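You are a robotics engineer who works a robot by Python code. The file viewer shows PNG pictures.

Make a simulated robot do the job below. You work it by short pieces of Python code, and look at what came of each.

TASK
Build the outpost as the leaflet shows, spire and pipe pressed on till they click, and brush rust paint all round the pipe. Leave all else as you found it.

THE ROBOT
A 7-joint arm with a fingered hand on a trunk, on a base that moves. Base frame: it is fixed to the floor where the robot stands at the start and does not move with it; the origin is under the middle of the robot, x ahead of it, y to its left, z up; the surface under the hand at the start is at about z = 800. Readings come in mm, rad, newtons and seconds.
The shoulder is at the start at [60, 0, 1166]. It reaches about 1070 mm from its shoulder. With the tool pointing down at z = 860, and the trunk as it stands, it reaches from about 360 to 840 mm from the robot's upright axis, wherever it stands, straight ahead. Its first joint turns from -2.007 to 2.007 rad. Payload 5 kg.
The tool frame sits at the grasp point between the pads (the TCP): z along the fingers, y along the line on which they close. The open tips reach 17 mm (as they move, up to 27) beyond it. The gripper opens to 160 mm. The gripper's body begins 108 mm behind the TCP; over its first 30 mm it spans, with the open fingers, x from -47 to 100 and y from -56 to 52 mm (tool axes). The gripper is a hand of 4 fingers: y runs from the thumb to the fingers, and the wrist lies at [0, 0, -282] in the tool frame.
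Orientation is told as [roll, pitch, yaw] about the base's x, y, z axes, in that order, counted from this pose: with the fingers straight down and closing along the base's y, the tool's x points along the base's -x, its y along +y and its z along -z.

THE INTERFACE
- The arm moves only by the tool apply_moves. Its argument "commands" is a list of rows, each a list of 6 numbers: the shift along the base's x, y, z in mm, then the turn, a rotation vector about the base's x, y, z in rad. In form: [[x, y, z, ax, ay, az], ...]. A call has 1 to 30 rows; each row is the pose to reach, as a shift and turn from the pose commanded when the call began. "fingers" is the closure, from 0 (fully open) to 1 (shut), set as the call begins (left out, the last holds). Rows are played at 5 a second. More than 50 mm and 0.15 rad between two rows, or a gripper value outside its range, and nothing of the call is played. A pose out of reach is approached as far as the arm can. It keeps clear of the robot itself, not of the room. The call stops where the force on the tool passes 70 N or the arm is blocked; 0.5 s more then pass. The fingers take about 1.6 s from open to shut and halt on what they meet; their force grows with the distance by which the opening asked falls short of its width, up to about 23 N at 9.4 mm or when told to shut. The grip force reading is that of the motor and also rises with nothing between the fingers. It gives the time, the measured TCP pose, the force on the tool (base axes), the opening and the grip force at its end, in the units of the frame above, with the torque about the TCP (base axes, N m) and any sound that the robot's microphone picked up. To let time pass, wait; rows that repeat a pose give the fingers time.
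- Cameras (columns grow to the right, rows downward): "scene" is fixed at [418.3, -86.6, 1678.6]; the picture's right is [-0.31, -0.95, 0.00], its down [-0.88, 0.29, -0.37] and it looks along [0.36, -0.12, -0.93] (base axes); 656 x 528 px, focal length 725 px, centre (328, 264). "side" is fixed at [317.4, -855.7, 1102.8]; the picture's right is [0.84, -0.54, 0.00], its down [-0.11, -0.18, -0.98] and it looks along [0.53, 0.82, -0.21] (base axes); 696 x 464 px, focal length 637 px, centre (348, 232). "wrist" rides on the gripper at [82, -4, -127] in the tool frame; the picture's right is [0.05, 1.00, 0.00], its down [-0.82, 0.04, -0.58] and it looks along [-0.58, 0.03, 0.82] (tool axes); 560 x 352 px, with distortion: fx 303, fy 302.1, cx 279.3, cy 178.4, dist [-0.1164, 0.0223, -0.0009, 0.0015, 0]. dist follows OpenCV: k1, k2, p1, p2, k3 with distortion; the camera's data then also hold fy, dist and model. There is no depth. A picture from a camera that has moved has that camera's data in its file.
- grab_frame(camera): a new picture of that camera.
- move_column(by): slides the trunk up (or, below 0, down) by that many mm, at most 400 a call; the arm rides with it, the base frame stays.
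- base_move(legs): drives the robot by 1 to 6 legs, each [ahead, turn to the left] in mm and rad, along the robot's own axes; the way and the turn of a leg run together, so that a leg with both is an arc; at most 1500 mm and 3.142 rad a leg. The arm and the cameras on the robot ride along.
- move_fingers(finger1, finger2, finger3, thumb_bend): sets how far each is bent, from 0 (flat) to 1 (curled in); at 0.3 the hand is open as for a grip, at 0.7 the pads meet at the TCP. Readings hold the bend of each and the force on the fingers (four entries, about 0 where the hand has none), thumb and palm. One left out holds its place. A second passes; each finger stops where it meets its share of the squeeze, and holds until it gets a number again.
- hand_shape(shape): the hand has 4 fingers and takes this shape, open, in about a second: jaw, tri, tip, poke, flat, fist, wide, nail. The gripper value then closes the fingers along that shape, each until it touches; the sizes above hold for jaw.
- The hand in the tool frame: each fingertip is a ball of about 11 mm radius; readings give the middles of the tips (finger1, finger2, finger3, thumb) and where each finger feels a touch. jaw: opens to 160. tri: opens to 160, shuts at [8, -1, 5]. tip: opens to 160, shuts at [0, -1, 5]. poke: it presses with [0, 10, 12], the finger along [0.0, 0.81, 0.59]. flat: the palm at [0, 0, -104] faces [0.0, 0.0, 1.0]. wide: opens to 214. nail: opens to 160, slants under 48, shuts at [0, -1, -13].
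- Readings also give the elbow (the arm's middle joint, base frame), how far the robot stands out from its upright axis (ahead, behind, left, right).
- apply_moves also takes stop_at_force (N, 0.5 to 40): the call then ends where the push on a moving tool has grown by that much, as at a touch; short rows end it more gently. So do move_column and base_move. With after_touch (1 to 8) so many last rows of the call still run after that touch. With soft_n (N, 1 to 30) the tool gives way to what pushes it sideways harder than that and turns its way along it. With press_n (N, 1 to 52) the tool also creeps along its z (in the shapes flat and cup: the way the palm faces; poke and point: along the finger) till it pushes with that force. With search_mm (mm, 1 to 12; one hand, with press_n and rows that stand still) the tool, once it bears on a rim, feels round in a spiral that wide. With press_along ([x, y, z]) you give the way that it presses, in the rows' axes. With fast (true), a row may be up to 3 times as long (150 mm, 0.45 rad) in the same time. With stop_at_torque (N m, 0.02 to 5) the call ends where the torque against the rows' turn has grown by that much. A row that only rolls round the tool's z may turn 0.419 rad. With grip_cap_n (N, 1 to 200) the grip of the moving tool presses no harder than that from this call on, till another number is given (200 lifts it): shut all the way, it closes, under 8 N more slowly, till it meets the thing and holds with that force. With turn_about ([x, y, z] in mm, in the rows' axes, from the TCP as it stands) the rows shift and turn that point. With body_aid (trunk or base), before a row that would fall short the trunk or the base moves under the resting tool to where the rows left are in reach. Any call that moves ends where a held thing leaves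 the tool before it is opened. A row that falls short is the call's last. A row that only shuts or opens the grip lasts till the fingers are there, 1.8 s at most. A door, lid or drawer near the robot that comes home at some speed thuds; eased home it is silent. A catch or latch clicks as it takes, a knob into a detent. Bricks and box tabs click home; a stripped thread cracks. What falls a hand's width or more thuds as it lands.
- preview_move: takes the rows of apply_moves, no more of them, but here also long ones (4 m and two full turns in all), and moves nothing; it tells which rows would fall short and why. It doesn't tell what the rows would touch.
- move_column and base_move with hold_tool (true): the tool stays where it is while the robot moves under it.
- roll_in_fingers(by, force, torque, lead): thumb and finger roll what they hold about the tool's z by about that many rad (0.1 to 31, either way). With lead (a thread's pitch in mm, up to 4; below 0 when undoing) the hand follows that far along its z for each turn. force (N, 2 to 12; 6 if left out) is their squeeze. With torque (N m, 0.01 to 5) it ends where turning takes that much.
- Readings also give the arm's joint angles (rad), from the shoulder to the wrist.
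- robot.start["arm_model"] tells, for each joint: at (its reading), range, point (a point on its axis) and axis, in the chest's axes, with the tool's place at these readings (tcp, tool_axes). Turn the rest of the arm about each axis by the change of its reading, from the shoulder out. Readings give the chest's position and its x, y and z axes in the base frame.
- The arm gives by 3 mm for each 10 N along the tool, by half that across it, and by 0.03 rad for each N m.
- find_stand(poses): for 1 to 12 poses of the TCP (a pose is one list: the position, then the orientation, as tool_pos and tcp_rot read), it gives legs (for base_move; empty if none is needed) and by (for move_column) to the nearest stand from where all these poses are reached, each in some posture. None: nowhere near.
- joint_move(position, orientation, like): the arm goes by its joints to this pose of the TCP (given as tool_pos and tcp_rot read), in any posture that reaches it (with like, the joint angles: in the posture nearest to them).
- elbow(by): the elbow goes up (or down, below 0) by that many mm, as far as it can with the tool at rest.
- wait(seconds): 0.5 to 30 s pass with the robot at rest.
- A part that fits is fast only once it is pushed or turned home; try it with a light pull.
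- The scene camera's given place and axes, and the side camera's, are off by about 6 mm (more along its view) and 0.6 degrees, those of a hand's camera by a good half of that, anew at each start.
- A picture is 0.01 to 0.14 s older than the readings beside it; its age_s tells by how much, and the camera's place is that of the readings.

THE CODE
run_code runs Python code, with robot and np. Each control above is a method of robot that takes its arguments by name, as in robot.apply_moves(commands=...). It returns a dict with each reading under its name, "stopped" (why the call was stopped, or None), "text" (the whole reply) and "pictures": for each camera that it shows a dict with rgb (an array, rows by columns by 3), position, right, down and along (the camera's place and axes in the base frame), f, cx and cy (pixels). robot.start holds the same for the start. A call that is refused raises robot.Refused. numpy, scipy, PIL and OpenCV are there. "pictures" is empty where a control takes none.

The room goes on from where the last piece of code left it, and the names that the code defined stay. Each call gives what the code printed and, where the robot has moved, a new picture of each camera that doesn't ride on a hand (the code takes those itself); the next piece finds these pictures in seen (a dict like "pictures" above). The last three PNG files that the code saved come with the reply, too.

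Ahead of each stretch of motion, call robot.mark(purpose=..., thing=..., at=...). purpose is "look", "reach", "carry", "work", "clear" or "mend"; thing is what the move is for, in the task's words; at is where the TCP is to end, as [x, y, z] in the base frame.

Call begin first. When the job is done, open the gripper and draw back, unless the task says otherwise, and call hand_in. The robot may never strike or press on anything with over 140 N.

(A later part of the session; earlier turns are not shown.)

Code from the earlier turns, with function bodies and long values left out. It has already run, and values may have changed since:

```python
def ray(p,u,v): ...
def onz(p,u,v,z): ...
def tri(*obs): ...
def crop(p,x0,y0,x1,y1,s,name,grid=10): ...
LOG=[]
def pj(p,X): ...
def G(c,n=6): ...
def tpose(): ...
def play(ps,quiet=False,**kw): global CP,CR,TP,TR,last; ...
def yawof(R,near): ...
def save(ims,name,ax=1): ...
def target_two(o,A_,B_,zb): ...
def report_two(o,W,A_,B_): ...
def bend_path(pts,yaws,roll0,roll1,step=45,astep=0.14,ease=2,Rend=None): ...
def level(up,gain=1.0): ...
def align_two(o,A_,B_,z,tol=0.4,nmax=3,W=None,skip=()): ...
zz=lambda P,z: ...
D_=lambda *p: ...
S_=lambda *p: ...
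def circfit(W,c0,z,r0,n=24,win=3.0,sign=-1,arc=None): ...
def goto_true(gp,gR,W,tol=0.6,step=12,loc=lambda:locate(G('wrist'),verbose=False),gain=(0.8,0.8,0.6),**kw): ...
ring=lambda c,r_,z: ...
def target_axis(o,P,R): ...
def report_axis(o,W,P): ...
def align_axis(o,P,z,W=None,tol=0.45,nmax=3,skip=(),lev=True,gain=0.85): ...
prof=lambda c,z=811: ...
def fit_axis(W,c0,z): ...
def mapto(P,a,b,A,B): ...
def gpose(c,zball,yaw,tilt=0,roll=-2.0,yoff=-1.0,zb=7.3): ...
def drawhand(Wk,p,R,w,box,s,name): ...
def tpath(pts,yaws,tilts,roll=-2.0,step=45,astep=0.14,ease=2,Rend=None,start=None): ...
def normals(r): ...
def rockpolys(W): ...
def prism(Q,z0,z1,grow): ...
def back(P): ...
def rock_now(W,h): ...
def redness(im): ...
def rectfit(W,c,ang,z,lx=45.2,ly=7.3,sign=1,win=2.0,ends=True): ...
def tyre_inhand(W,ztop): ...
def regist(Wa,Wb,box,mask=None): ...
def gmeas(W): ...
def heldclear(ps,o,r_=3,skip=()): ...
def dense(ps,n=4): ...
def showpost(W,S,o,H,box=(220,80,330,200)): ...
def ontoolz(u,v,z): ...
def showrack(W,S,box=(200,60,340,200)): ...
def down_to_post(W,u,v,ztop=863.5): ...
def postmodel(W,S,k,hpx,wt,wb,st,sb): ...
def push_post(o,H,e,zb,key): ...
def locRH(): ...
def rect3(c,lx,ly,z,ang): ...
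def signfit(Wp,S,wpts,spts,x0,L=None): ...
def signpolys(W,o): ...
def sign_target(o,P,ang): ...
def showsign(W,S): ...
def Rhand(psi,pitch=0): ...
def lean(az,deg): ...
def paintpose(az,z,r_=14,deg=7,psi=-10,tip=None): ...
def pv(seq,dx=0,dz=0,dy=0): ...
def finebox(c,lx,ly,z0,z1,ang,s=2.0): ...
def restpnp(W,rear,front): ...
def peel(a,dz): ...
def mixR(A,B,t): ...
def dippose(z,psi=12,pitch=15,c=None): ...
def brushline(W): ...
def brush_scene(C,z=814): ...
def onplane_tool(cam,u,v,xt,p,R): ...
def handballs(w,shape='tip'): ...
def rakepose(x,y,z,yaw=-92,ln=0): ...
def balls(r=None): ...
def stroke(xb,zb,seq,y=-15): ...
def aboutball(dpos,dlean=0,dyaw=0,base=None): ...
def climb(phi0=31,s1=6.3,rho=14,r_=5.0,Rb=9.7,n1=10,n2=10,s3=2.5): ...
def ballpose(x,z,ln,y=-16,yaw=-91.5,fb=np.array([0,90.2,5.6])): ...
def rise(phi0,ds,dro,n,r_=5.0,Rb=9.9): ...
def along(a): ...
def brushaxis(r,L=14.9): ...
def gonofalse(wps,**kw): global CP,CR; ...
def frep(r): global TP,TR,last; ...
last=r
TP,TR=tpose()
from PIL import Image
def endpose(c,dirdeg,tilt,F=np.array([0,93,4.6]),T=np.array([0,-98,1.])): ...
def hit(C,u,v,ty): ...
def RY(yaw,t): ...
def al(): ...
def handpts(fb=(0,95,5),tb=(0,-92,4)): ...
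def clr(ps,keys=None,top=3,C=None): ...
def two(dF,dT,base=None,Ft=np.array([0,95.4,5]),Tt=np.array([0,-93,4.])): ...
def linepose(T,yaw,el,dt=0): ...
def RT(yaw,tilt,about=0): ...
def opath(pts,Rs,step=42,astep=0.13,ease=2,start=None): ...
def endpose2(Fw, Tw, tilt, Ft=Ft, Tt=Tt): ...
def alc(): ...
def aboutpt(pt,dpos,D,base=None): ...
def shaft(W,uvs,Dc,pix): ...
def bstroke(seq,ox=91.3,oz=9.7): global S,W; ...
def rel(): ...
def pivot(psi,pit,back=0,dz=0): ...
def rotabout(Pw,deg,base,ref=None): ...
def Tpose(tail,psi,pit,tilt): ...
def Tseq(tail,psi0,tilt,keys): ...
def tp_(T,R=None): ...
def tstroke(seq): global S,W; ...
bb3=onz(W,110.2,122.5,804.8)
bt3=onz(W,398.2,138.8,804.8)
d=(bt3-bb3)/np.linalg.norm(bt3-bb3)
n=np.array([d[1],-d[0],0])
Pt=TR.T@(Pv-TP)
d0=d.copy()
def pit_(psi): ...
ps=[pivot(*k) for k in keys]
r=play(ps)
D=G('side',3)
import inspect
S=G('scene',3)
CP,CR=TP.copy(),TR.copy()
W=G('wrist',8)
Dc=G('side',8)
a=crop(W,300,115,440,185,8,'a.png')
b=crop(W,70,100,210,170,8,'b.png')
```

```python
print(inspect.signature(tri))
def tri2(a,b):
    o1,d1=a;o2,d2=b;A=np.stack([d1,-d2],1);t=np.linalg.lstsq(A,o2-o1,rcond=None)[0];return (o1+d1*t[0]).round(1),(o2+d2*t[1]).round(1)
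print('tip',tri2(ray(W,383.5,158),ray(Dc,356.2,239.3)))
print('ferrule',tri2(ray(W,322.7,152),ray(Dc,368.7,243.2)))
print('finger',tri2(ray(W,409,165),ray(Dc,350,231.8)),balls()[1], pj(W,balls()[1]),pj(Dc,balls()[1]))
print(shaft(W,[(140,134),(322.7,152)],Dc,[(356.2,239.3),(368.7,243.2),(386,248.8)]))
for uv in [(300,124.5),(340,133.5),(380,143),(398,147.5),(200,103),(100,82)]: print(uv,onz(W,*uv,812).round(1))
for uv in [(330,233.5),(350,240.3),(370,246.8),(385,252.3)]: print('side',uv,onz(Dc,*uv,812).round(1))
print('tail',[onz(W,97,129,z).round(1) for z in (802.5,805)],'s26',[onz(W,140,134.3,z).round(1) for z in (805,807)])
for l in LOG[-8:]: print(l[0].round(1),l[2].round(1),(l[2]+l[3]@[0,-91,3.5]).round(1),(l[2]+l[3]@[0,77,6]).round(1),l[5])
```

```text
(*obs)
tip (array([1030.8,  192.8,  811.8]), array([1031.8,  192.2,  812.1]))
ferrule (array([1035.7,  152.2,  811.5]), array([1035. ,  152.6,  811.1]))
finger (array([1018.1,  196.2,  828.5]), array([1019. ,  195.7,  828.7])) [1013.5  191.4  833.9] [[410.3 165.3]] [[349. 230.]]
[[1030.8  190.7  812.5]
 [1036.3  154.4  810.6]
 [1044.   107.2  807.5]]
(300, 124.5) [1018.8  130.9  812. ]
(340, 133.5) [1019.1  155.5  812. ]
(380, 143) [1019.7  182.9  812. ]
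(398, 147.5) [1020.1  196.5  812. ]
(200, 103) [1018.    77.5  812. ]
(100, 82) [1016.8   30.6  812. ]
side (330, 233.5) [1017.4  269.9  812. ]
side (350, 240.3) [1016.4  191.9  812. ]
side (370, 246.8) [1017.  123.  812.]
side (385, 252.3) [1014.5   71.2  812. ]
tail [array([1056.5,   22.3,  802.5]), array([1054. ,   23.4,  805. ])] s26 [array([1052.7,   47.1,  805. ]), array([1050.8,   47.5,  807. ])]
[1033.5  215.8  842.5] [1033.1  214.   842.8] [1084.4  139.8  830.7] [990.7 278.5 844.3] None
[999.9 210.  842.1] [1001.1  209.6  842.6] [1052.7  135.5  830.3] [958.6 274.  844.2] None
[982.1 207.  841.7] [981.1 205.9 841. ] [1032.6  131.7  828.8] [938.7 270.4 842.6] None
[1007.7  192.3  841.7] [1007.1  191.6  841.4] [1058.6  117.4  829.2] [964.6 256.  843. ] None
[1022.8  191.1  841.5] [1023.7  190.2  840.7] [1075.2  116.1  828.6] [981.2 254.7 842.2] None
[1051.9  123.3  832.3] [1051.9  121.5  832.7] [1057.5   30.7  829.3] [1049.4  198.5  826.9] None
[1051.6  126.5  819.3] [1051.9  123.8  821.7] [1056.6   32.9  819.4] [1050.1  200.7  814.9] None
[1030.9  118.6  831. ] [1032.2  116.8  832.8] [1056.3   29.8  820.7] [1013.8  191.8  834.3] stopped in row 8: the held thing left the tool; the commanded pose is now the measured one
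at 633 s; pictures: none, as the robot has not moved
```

```python
def hp(Tw,psi,pit,tilt,Ft_,Tt_):
    u=np.array([-np.sin(np.radians(psi))*np.cos(np.radians(pit)),np.cos(np.radians(psi))*np.cos(np.radians(pit)),np.sin(np.radians(pit))])
    p,R=endpose2(np.array(Tw)+u*np.linalg.norm(Ft_-Tt_),np.array(Tw,float),tilt,Ft_,Tt_);return p,R
def hpar(p,R,Ft_,Tt_):
    u=R@(Ft_-Tt_);u/=np.linalg.norm(u);s=np.cross(u,[0,0,1.]);s/=np.linalg.norm(s)
    return (p+R@Tt_).round(1),round(np.degrees(np.arctan2(-u[0],u[1])),1),round(np.degrees(np.arcsin(u[2])),1),round(np.degrees(np.arcsin(R[:,2]@s)),1)
robot.mark(purpose='mend',thing='brush',at=[1050,112,826])
r=robot.move_fingers(finger2=0.415);last=r;TP,TR=tpose();print(r['fingertips'],r['finger forces'],r['force'])
Tt3=np.array([-0.2,-91,3.6]);Ft3=np.array([0.2,r['fingertips'][1][1],r['fingertips'][1][2]])
print(hpar(TP,TR,Ft3,Tt3),TP-CP)
T0,ps0,pi0,ti0=hpar(CP,CR,Ft3,Tt3)
seq=[hp(T0+[-0.3,0,-2.0],ps0-1,pi0+0.4,ti0,Ft3,Tt3),hp(T0+[-0.8,0,-3.5],ps0-4,pi0+0.5,ti0-0.7,Ft3,Tt3),hp(T0+[-1.2,0.2,-4],ps0-8,pi0,ti0-1.6,Ft3,Tt3),hp(T0+[-1.2,0.4,-4],ps0-11,pi0-1,ti0-2.4,Ft3,Tt3),hp(T0+[-1.2,0.5,-4],ps0-12.5,pi0-1.6,ti0-3,Ft3,Tt3)]
for p,R in seq: print(p.round(1),(p+R@Ft3).round(1))
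print(pv(seq));clr(seq)
```

```text
[[29.5, 127.0, -16.6], [-0.3, 69.8, 6.2], [-30.1, 125.4, -14.9], [-0.4, -90.9, 3.5]] [0.1, 0.0, 0.0, 0.0, 1.7, 0.1] [0.9, 0.3, 1.6]
(array([1057.7,   30.4,  818.8]), 14.9, 4.4, 14.0) [ 1.   0.5 -2. ]
[1033.5  117.2  831.4] [1018.   185.5  832.4]
[1037.7  118.2  830. ] [1025.7  187.3  831.2]
[1043.5  119.6  828.8] [1036.3  189.3  829.3]
[1048.3  120.5  827.2] [1044.7  190.5  826.5]
[1050.7  120.9  826.3] [1048.9  190.9  824.8]
every row is in reach
clear [('wall', 4.7), ('stand', 139.3), ('rest', 139.8)]
at 634 s; pictures: scene, side
```

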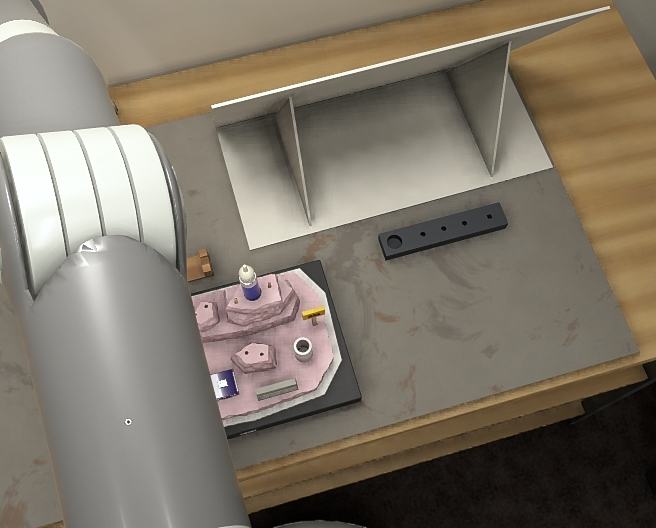

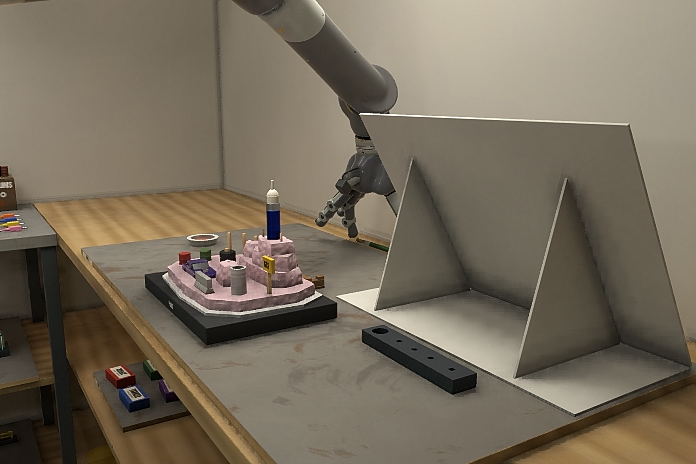

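```python
CP,CR=TP+[0,0,-1.0],TR.copy()
T0,ps0,pi0,ti0=hpar(CP,CR,Ft3,Tt3);print(T0,ps0,pi0,ti0)
seq=[hp(T0+[-0.3,0,-1.0],ps0-1,pi0+1.2,ti0,Ft3,Tt3),hp(T0+[-0.7,0,-2],ps0-3.5,pi0+1.8,ti0-0.5,Ft3,Tt3),hp(T0+[-1.1,0.0,-2.5],ps0-6,pi0+1.8,ti0-1.1,Ft3,Tt3),hp(T0+[-1.4,0.2,-2.6],ps0-8.5,pi0+1,ti0-1.7,Ft3,Tt3),hp(T0+[-1.5,0.4,-2.6],ps0-10.3,pi0-0.4,ti0-2.2,Ft3,Tt3),hp(T0+[-1.5,0.5,-2.6],ps0-11,pi0-1.6,ti0-2.5,Ft3,Tt3)]
for p,R in seq: print(p.round(1),(p+R@Ft3).round(1))
clr(seq)
r=play(seq+[seq[-1]])
def look(u0=280,v0=105):
    global W,Dc,TP,TR
    TP,TR=tpose();W=G('wrist',6);Dc=G('side',6);print('balls',balls().round(1).tolist(),hpar(TP,TR,Ft3,Tt3));normals(last)
    a=crop(W,60,80,460,230,3,'a.png');b=crop(W,u0,v0,u0+150,v0+85,8,'b.png');save([a,b],'w.png',0)
    q=pj(Dc,balls()[1])[0];print('finger px',pj(W,balls()[1]).round(1),q.round(1));u,v=int(q[0]),int(q[1]);crop(Dc,u-35,v-22,u+40,v+24,14,'d.png')
look()
```

```text
[1057.7   30.4  817.8] 14.9 4.4 14.0
[1034.6  117.5  830.6] [1019.   185.8  832.5]
[1038.1  118.3  830.5] [1025.4  187.1  833.2]
[1041.6  119.   830. ] [1031.9  188.4  832.7]
[1045.2  120.   828.7] [1038.5  189.7  830.3]
[1047.9  120.8  826.5] [1043.3  190.7  826.4]
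[1049.1  121.2  824.6] [1045.3  191.2  823.1]
clear [('wall', 6.8), ('stand', 139.8), ('rest', 140.2)]
t 635.9 true [1049.5  121.3  826.6] err [0.4 0.1 2. ] [-3. -3. -2.] F [1.6, -0.7, 3.9] w 205.7 grip 2.3 ff [0.0, 0.0, 0.0, 0.1, 3.9, 0.0] 
   >> touch: [-, -, -, [1.8, -90.4, 15.1]]
balls [[1009.0, 245.2, 844.5], [1045.9, 190.6, 825.6], [1067.7, 246.9, 854.8], [1056.7, 31.3, 817.5]] (array([1056.6,   31.2,  817.3]), 3.8, 2.6, 11.7)
n [ 0.   0.1 -1. ] len 11.8 az 85 el -84
finger px [[397.6 166.1]] [362.3 232.2]
at 636 s; pictures: scene, side, b.png, w.png, d.png
```

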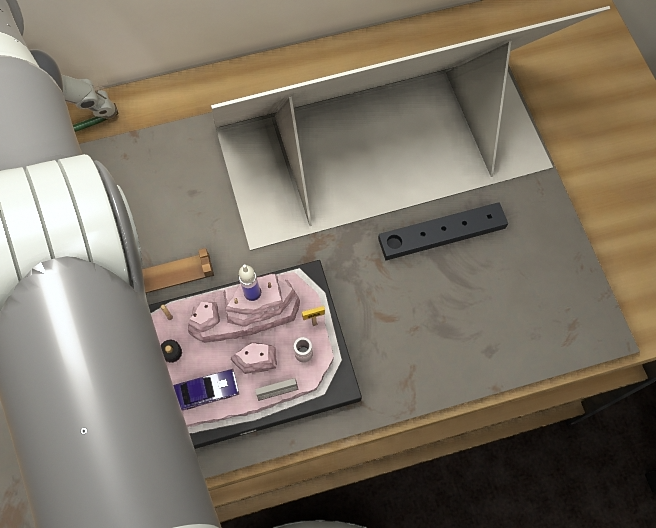

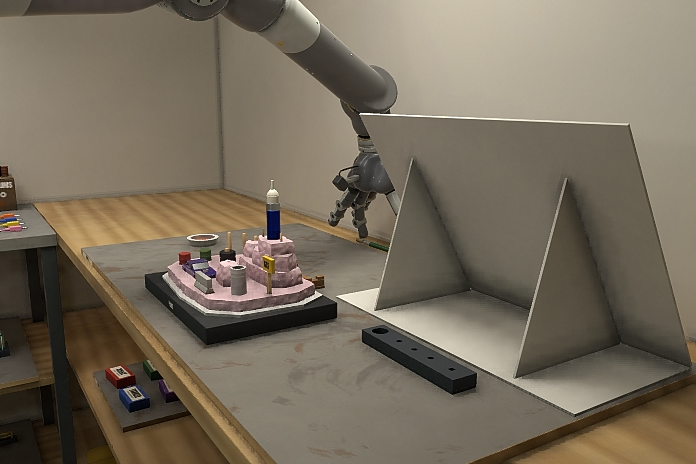

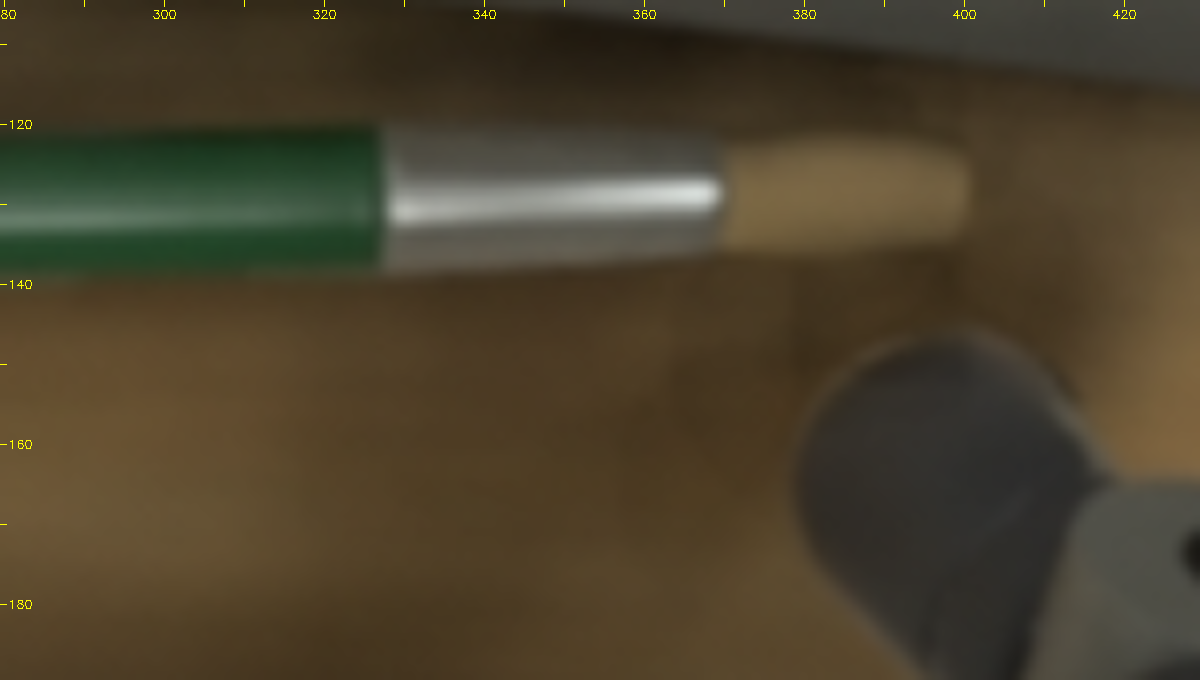

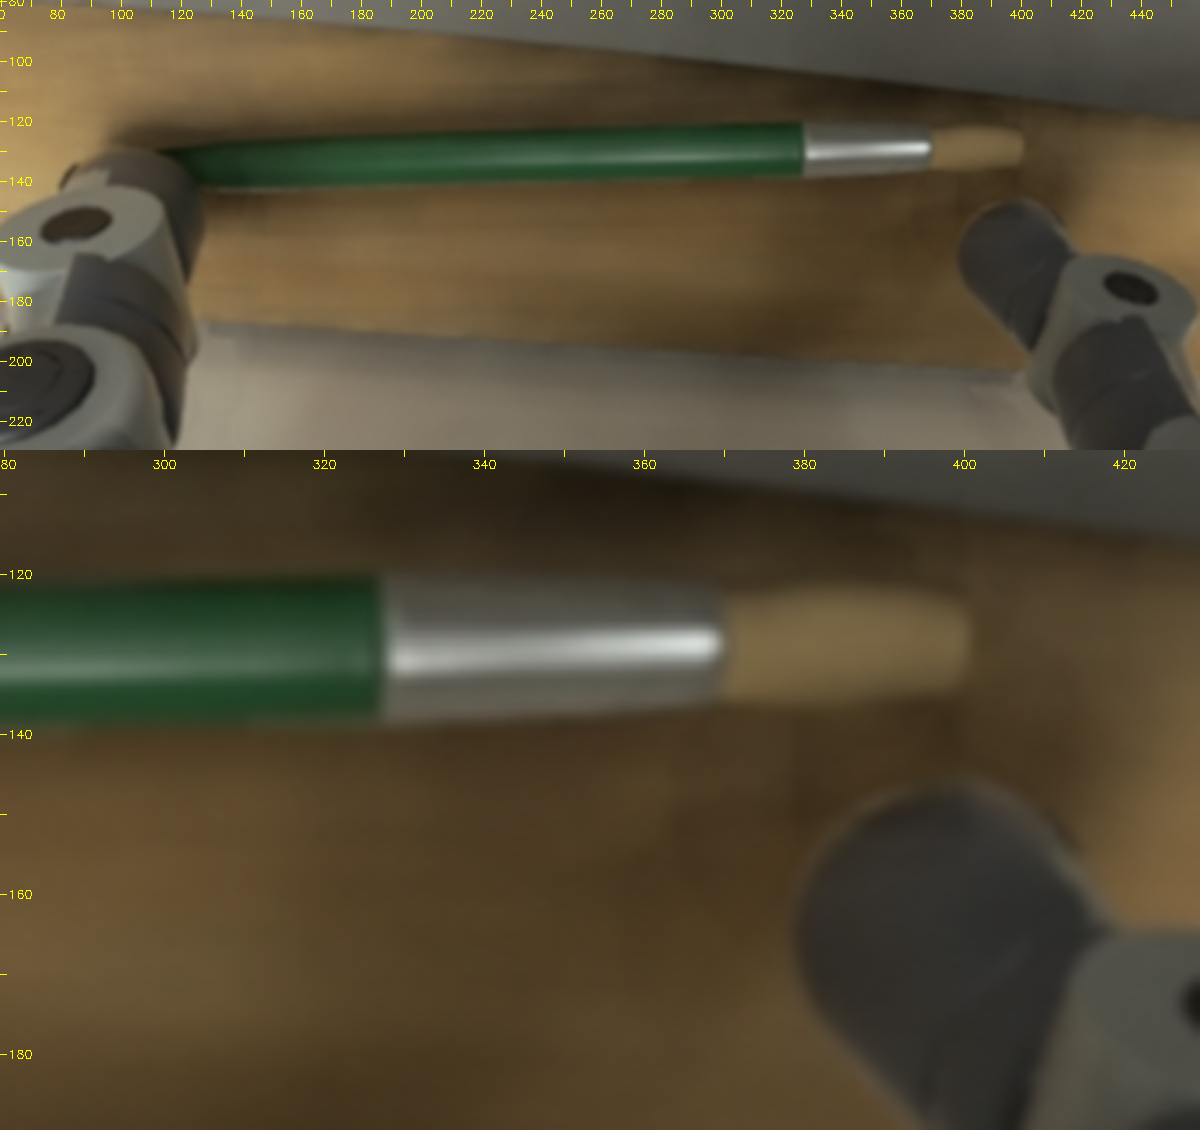

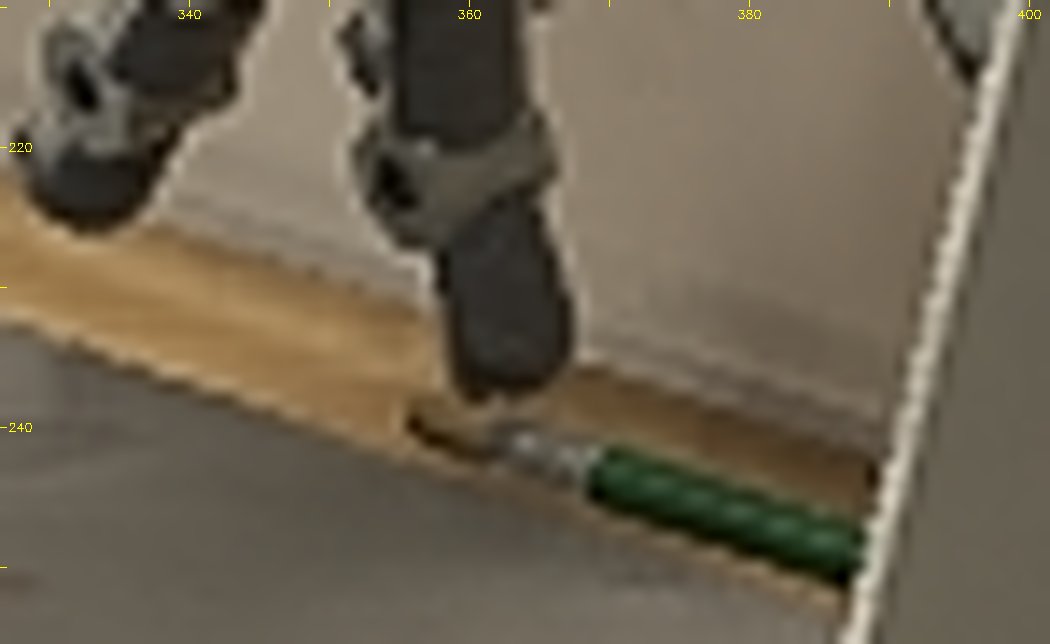

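```python
for du,dv in [(0,0),(-0.5,-1.0)]:
    print(shaft(W,[(140,134.5),(400.5,128)],Dc,[(356.2+du,239.3+dv),(368.7+du,243.2+dv),(386+du,248.8+dv)]))
for z in (811,813,815): print(z,'tip',onz(W,400.5,128,z).round(1),'fer',onz(W,327.5,129,z-2.5).round(1))
for uv in [(350,106),(400,113),(428,117),(200,90)]: print(uv,onz(W,*uv,812).round(1))
print('s26',[onz(W,140,134.7,z).round(1) for z in (804.8,806)])
# range from shaft widths
def ang(a,b): return np.arccos(ray(W,*a)[1]@ray(W,*b)[1]/np.linalg.norm(ray(W,*a)[1])/np.linalg.norm(ray(W,*b)[1]))
for a,b in [((150,126.5),(150,142)),((320,120.3),(320,138.2)),((385,121.2),(385,136.5))]:
    m=np.mean([a,b],0);z={150:805,320:810.5,385:813}[a[0]];P=onz(W,*m,z);print(P.round(1),ang(a,b)*np.linalg.norm(P-W['position']))
```

```text
[[1029.8  189.3  812.9]
 [1035.6  153.4  810.9]
 [1043.5  106.6  807.7]]
[[1027.9  188.3  815.4]
 [1033.7  152.5  813.4]
 [1041.7  105.8  810.1]]
811 tip [1031.1  191.   811. ] fer [1037.6  151.9  808.5]
813 tip [1029.7  189.6  813. ] fer [1036.1  151.2  810.5]
815 tip [1028.2  188.3  815. ] fer [1034.6  150.5  812.5]
(350, 106) [1019.8  158.5  812. ]
(400, 113) [1021.  186.  812.]
(428, 117) [1021.7  202.5  812. ]
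(200, 90) [1017.5   86.   812. ]
s26 [array([1052.6,   49.8,  804.8]), array([1051.5,   50.3,  806. ])]
[1051.7   55.5  805. ] 8.534334762270868
[1036.7  147.2  810.5] 9.437798820185344
[1031.1  181.2  813. ] 8.088331190162972
at 636 s; pictures: none, as the robot has not moved
```

```python
Tc=hpar(CP,CR,Ft3,Tt3)[0];print(Tc)
def fp(x,z,T,tilt=11.5):
    L=np.linalg.norm(Ft3-Tt3);pit=np.degrees(np.arcsin((z-T[2])/L));psi=np.degrees(np.arcsin((T[0]-x)/L/np.cos(np.radians(pit))));return hp(T,psi,pit,tilt,Ft3,Tt3)
seq=[fp(1045.5,820,Tc),fp(1045.5,816,Tc+[0,0.2,0]),fp(1045,812.5,Tc+[0,0.4,0]),fp(1043,811,Tc+[0,0.5,0]),fp(1040.5,810.7,Tc+[0,0.5,0]),fp(1038,810.7,Tc+[0,0.5,0]),fp(1036,810.7,Tc+[0,0.5,0]),fp(1035,810.7,Tc+[0,0.5,0])]
for p,R in seq[-2:]: print(p.round(1),(p+np.array(last['fingertips'])@R.T).round(1).tolist())
r=play(seq+[seq[-1]]);look(280,115)
```

```text
[1056.2   30.9  815.2]
[1043.8  121.6  817.6] [[995.8, 243.6, 826.5], [1036.0, 190.1, 811.7], [1054.2, 249.6, 836.8], [1056.4, 31.5, 815.3]]
[1043.2  121.5  817.6] [[994.4, 243.2, 826.5], [1035.0, 190.0, 811.7], [1052.8, 249.5, 836.8], [1056.4, 31.5, 815.3]]
t 638.0 true [1043.1  121.2  820.8] err [-0.2 -0.3  3.2] [-7.  2. -8.] F [-0.4, 0.1, 4.0] w 206.0 grip 2.1 ff [0.0, 0.1, 0.1, 0.0, 4.1, 0.0] 
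   >> touch: [-, -, -, [1.7, -90.4, 14.1]]
balls [[995.3, 243.4, 829.0], [1035.4, 189.7, 814.5], [1053.8, 249.3, 839.1], [1055.4, 31.1, 819.1]] (array([1055.3,   31. ,  819. ]), 7.1, -2.0, 11.3)
n [-0.  0. -1.] len 10.8 az 92 el -88
finger px [[397.6 166.1]] [358.3 238.2]
at 638 s; pictures: scene, side, b.png, w.png, d.png
```

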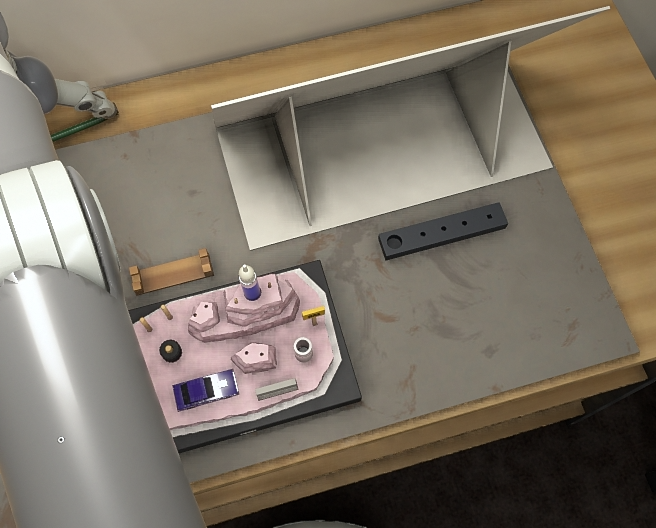

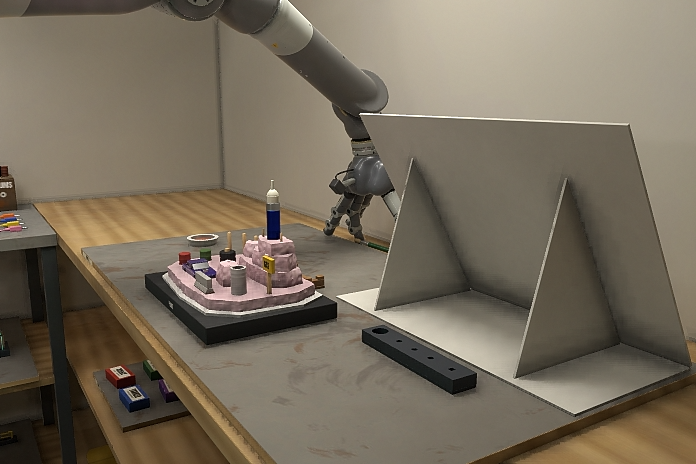

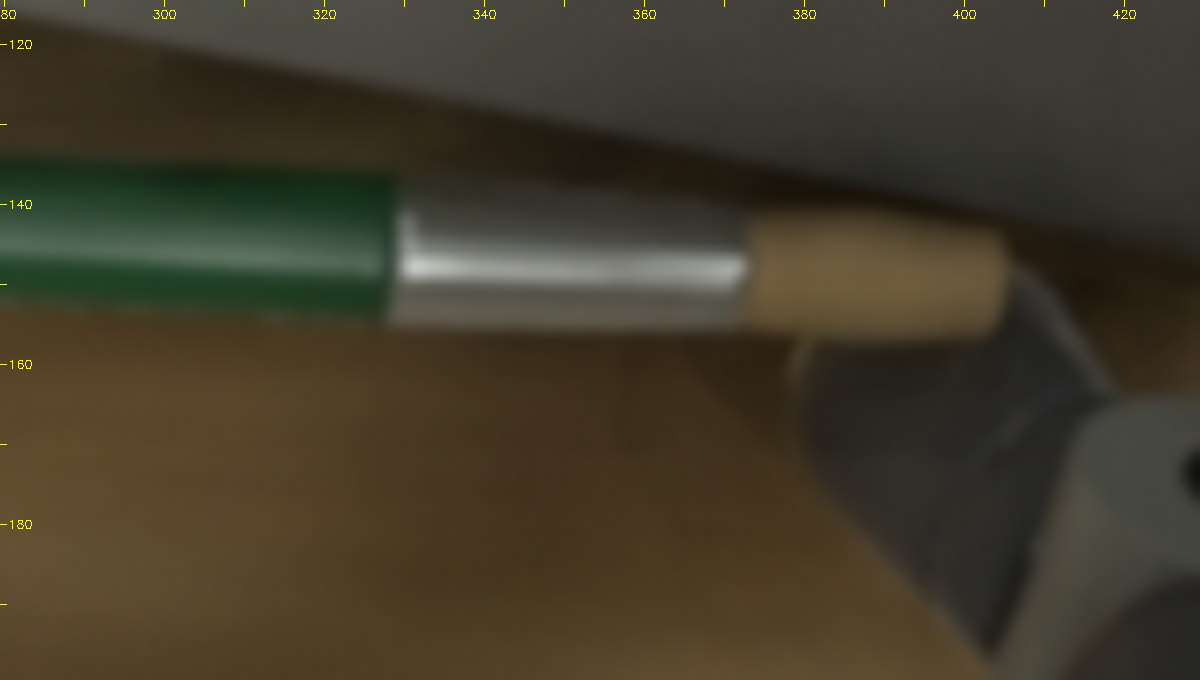

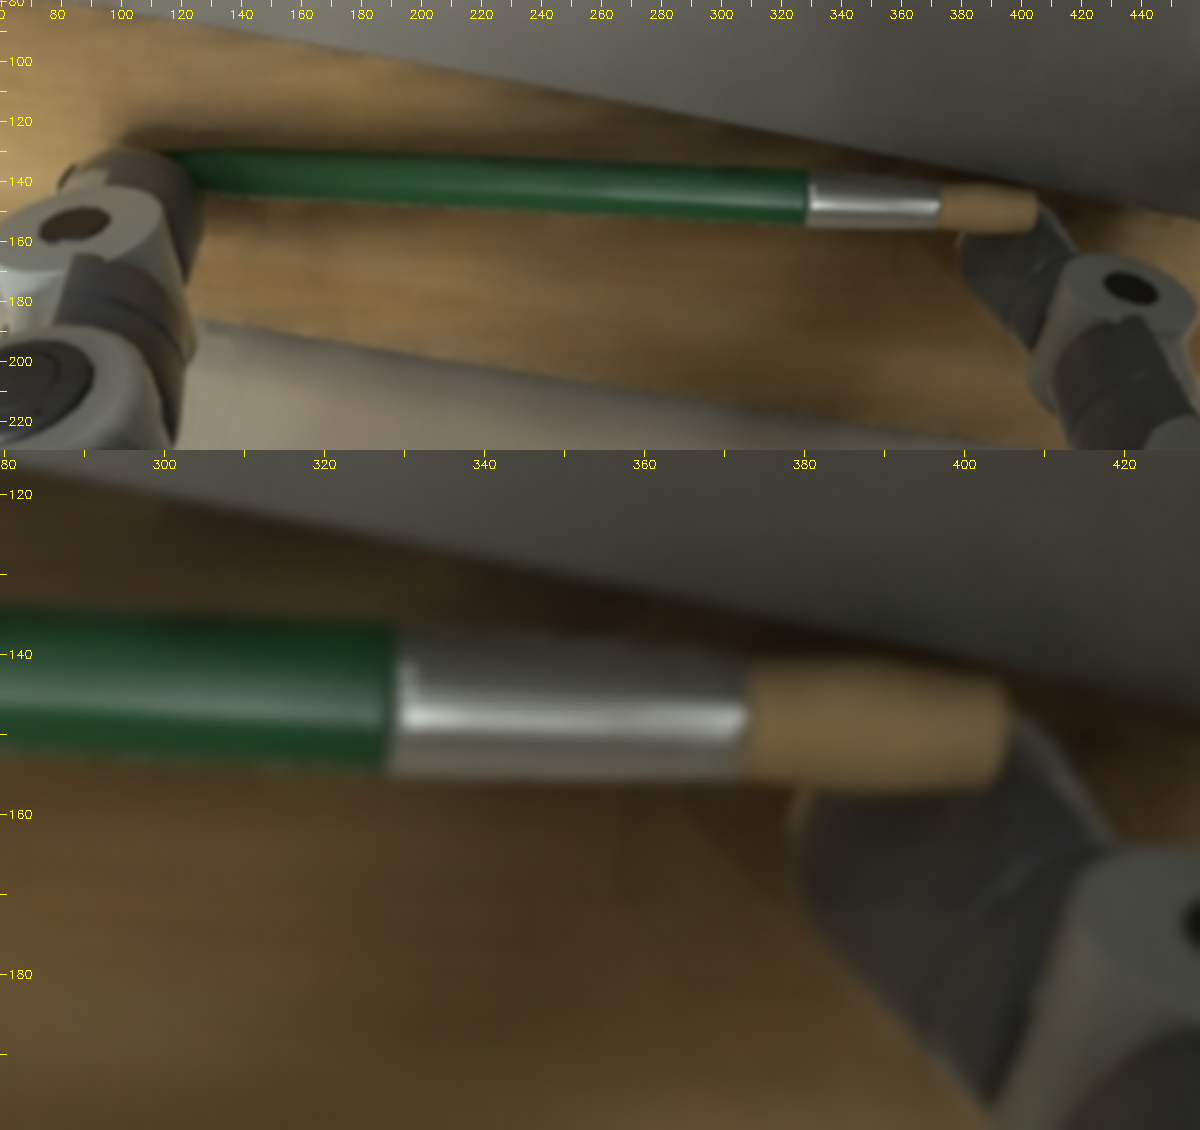

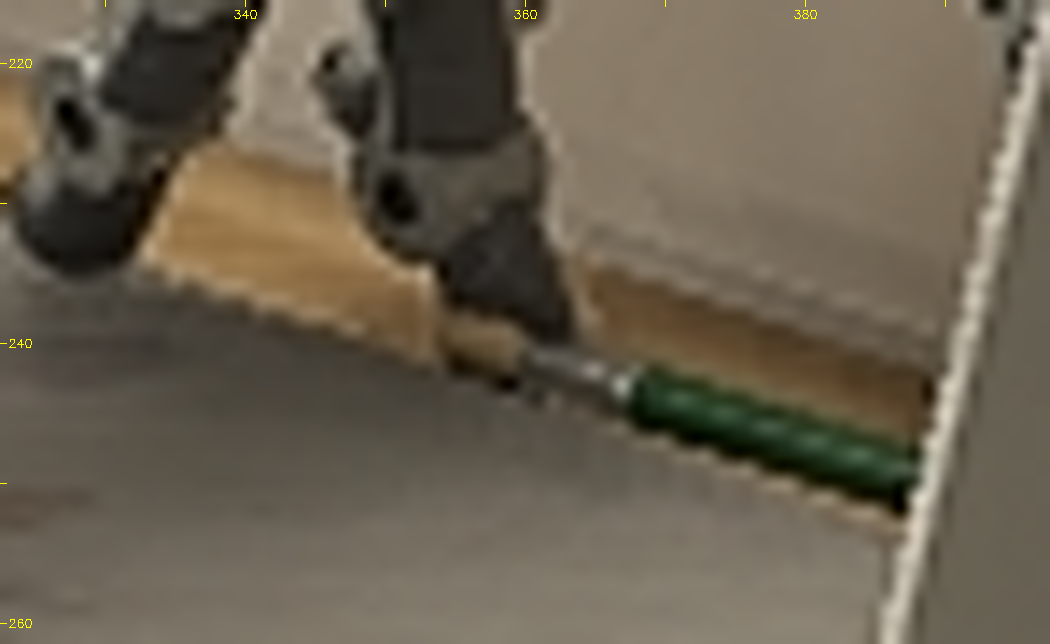

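```python
for z in (811,813,815): print(z,'tip',onz(W,405,149.5,z).round(1),'edge',onz(W,400,139.7,812).round(1))
print(shaft(W,[(140,137),(405,149.5)],Dc,[(354.6,240),(367.3,243.3),(386,249.2)]))
T1=Tc+[0.3,0.5,0]
seq=[fp(1034,809.5,T1),fp(1033,809.2,T1),fp(1032,809.5,T1)]
r=play(seq+[seq[-1]]);look(280,115)
for z in (811,813,815): print(z,'tip',onz(W,405,149.5,z).round(1))
```

```text
811 tip [1026.1  190.3  811. ] edge [1019.8  184.   812. ]
813 tip [1024.6  189.   813. ] edge [1019.8  184.   812. ]
815 tip [1023.1  187.6  815. ] edge [1019.8  184.   812. ]
[[1025.4  188.5  812.1]
 [1031.2  152.1  811.5]
 [1041.5  103.9  807.7]]
t 639.1 true [1042.5  122.2  820.5] err [0.9 1.  3.6] [ 0.  0. -6.] F [0.2, 0.1, 5.8] w 206.0 grip 2.4 ff [0.0, 1.6, 0.0, 0.0, 3.4, 0.0] 
   >> touch: [-, [7.3, 70.0, 10.5], -, [1.4, -90.5, 13.3]]
balls [[991.9, 243.3, 828.5], [1033.9, 189.2, 812.7], [1050.2, 250.5, 838.7], [1056.5, 31.9, 819.1]] (array([1056.9,   32.3,  818.7]), 8.5, -2.0, 11.5)
n [-0.8  0.1 -0.6] len 8.5 az 170 el -38
n [ 0.1  0.1 -1. ] len 10.2 az 49 el -84
finger px [[394.4 164.6]] [357.8 239.2]
811 tip [1023.7  190.6  811. ]
813 tip [1022.2  189.3  813. ]
815 tip [1020.7  187.9  815. ]
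at 639 s; pictures: scene, side, b.png, w.png, d.png
```

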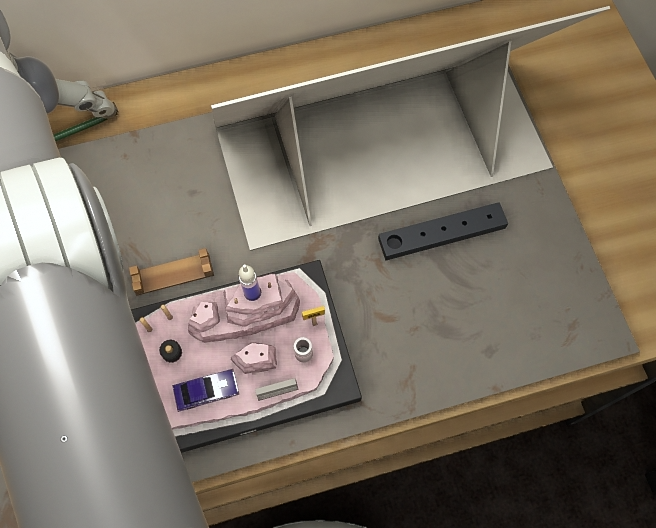

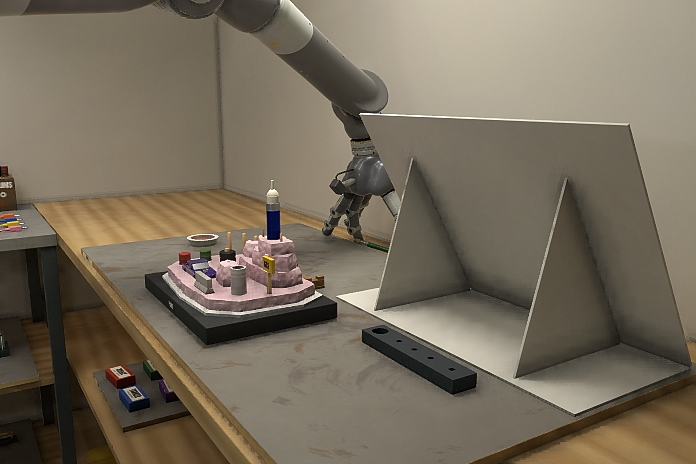

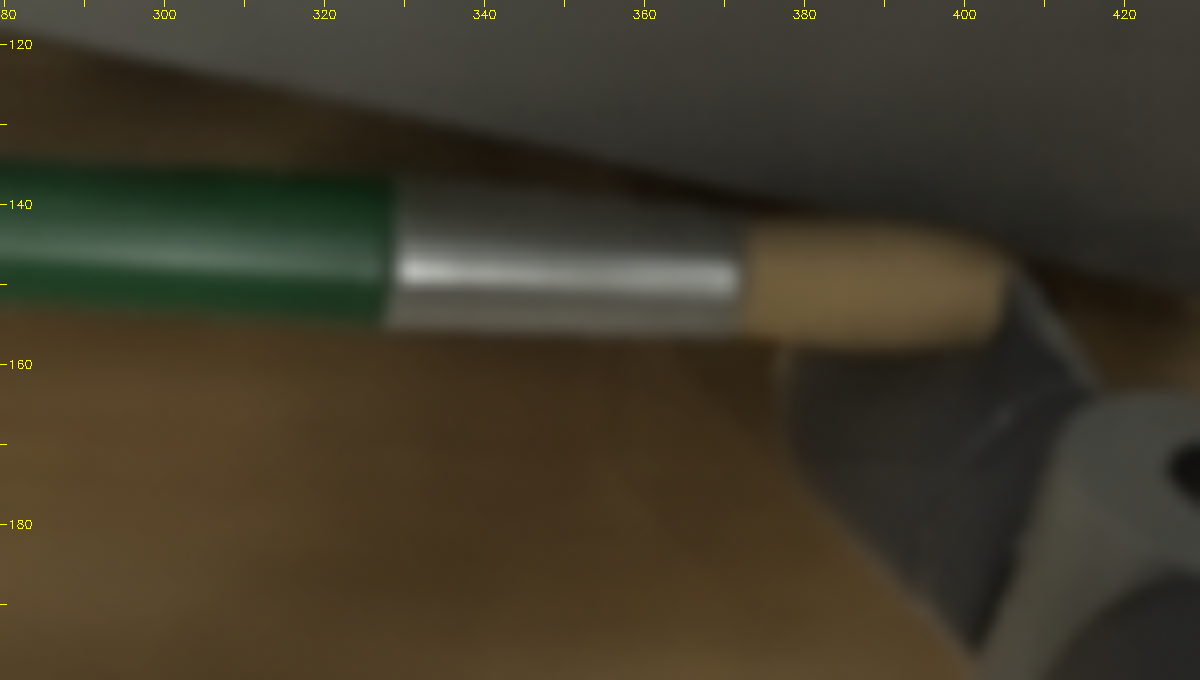

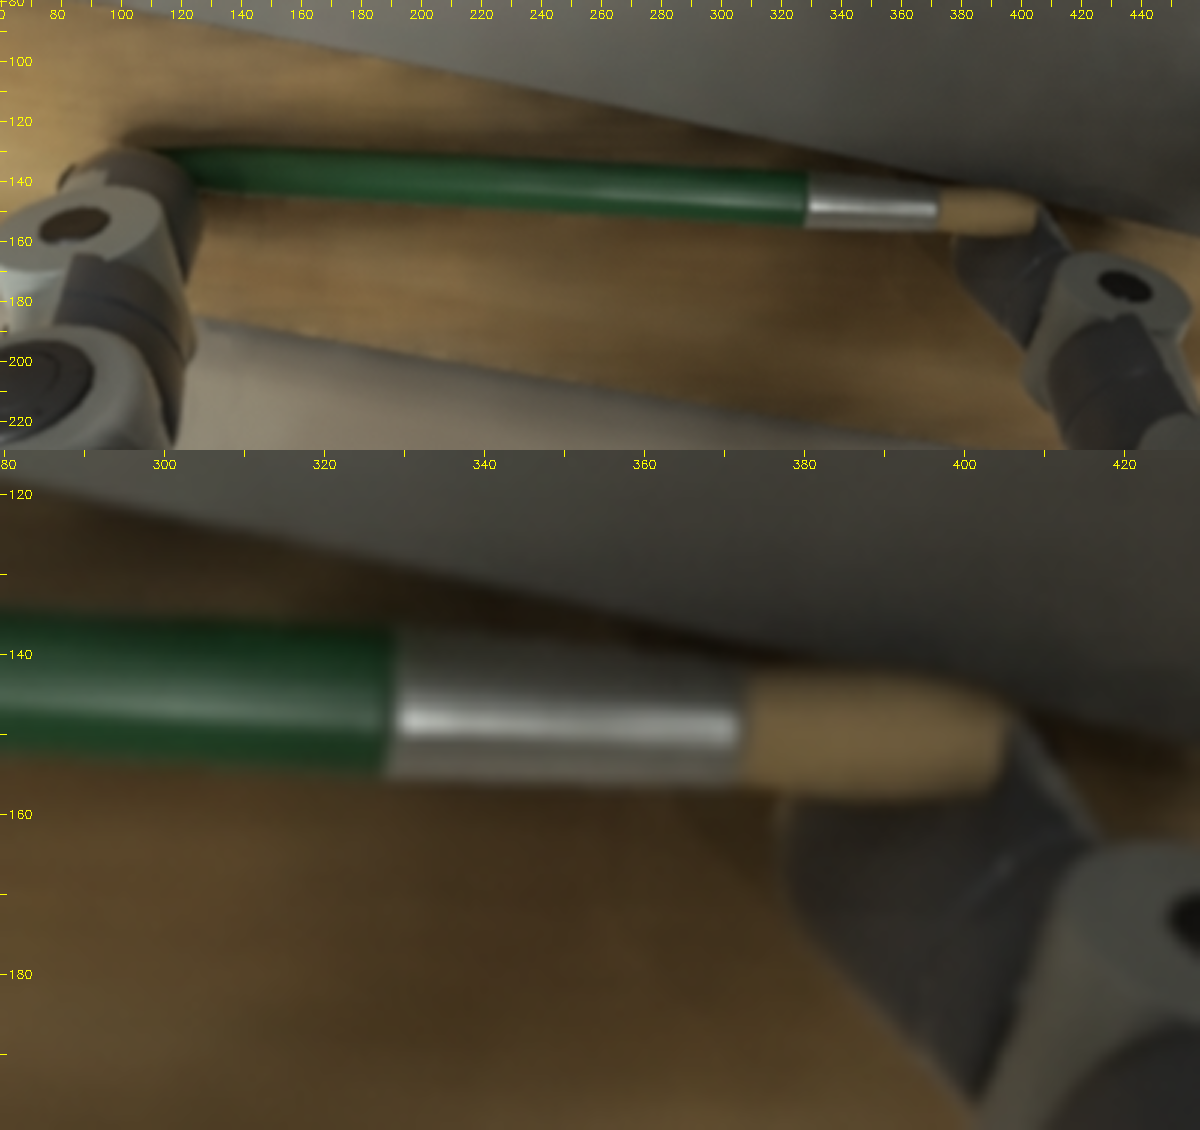

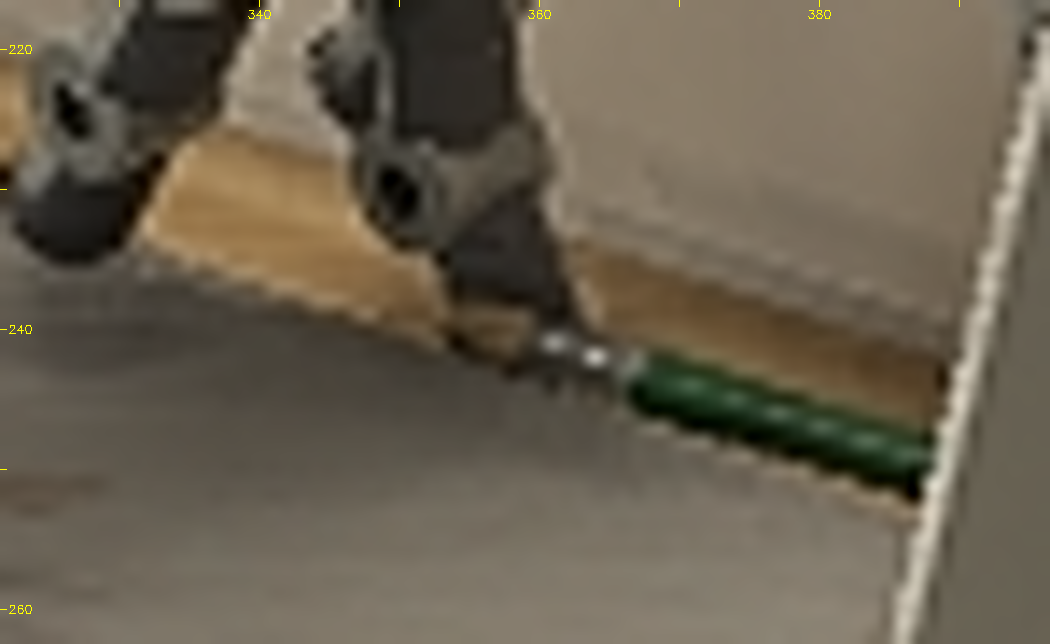

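```python
Ptail=np.array([1056.6,25.3,802.7]);Pt=TR.T@(Ptail-TP);b0=(CP.copy(),CR.copy());psb=11.5
d0=np.array([-np.sin(np.radians(psb)),np.cos(np.radians(psb)),0]);n=np.array([d0[1],-d0[0],0])
steps=[(0.6,0.17),(0.85,0.5),(1.05,0.95),(1.3,1.6),(1.55,2.1),(1.9,2.6),(2.8,3.4),(4.2,4.1),(6.0,4.5),(7.6,4.8),(8.2,4.9)]
seq=[pivot(a,b) for a,b in steps];off=balls()[1]-(CP+CR@np.array(last['fingertips'][1]))
for p,R in seq: print((p+R@np.array(last['fingertips'][1])+off).round(1),(p+R@Tt3).round(1))
r=play(seq+[seq[-1]]);look(280,115)
```

```text
[1032.2  189.   813.1] [1056.4   31.4  815.2]
[1031.5  188.8  814.1] [1056.4   31.3  815.3]
[1030.9  188.6  815.4] [1056.4   31.1  815.3]
[1030.2  188.3  817.3] [1056.4   31.   815.4]
[1029.6  188.1  818.7] [1056.4   30.8  815.4]
[1028.6  187.8  820.1] [1056.4   30.7  815.5]
[1026.1  187.   822.4] [1056.4   30.5  815.6]
[1022.2  186.   824.4] [1056.3   30.3  815.6]
[1017.3  184.7  825.6] [1056.1   30.2  815.7]
[1012.9  183.4  826.4] [1056.    30.1  815.7]
[1011.2  182.8  826.7] [1056.    30.   815.7]
t 641.9 true [1029.2  115.6  827.5] err [ 0.6 -0.8  2.3] [-6. -0. -8.] F [1.3, -0.2, 3.1] w 206.5 grip 2.2 ff [0.0, 0.7, 0.1, 0.0, 3.4, 0.0] 
   >> touch: [-, [9.3, 63.7, 3.8], -, [3.0, -89.3, 13.8]]
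balls [[962.5, 227.3, 845.7], [1010.9, 178.2, 825.3], [1019.5, 242.0, 855.5], [1055.6, 28.4, 818.8]] (array([1055.9,   29. ,  818.5]), 16.5, 2.5, 11.2)
n [-0.9 -0.4  0.1] len 8.8 az -155 el 4
n [-0.1  0.2 -1. ] len 11.2 az 121 el -75
finger px [[390.4 163.6]] [351.5 235.4]
at 642 s; pictures: scene, side, b.png, w.png, d.png
```

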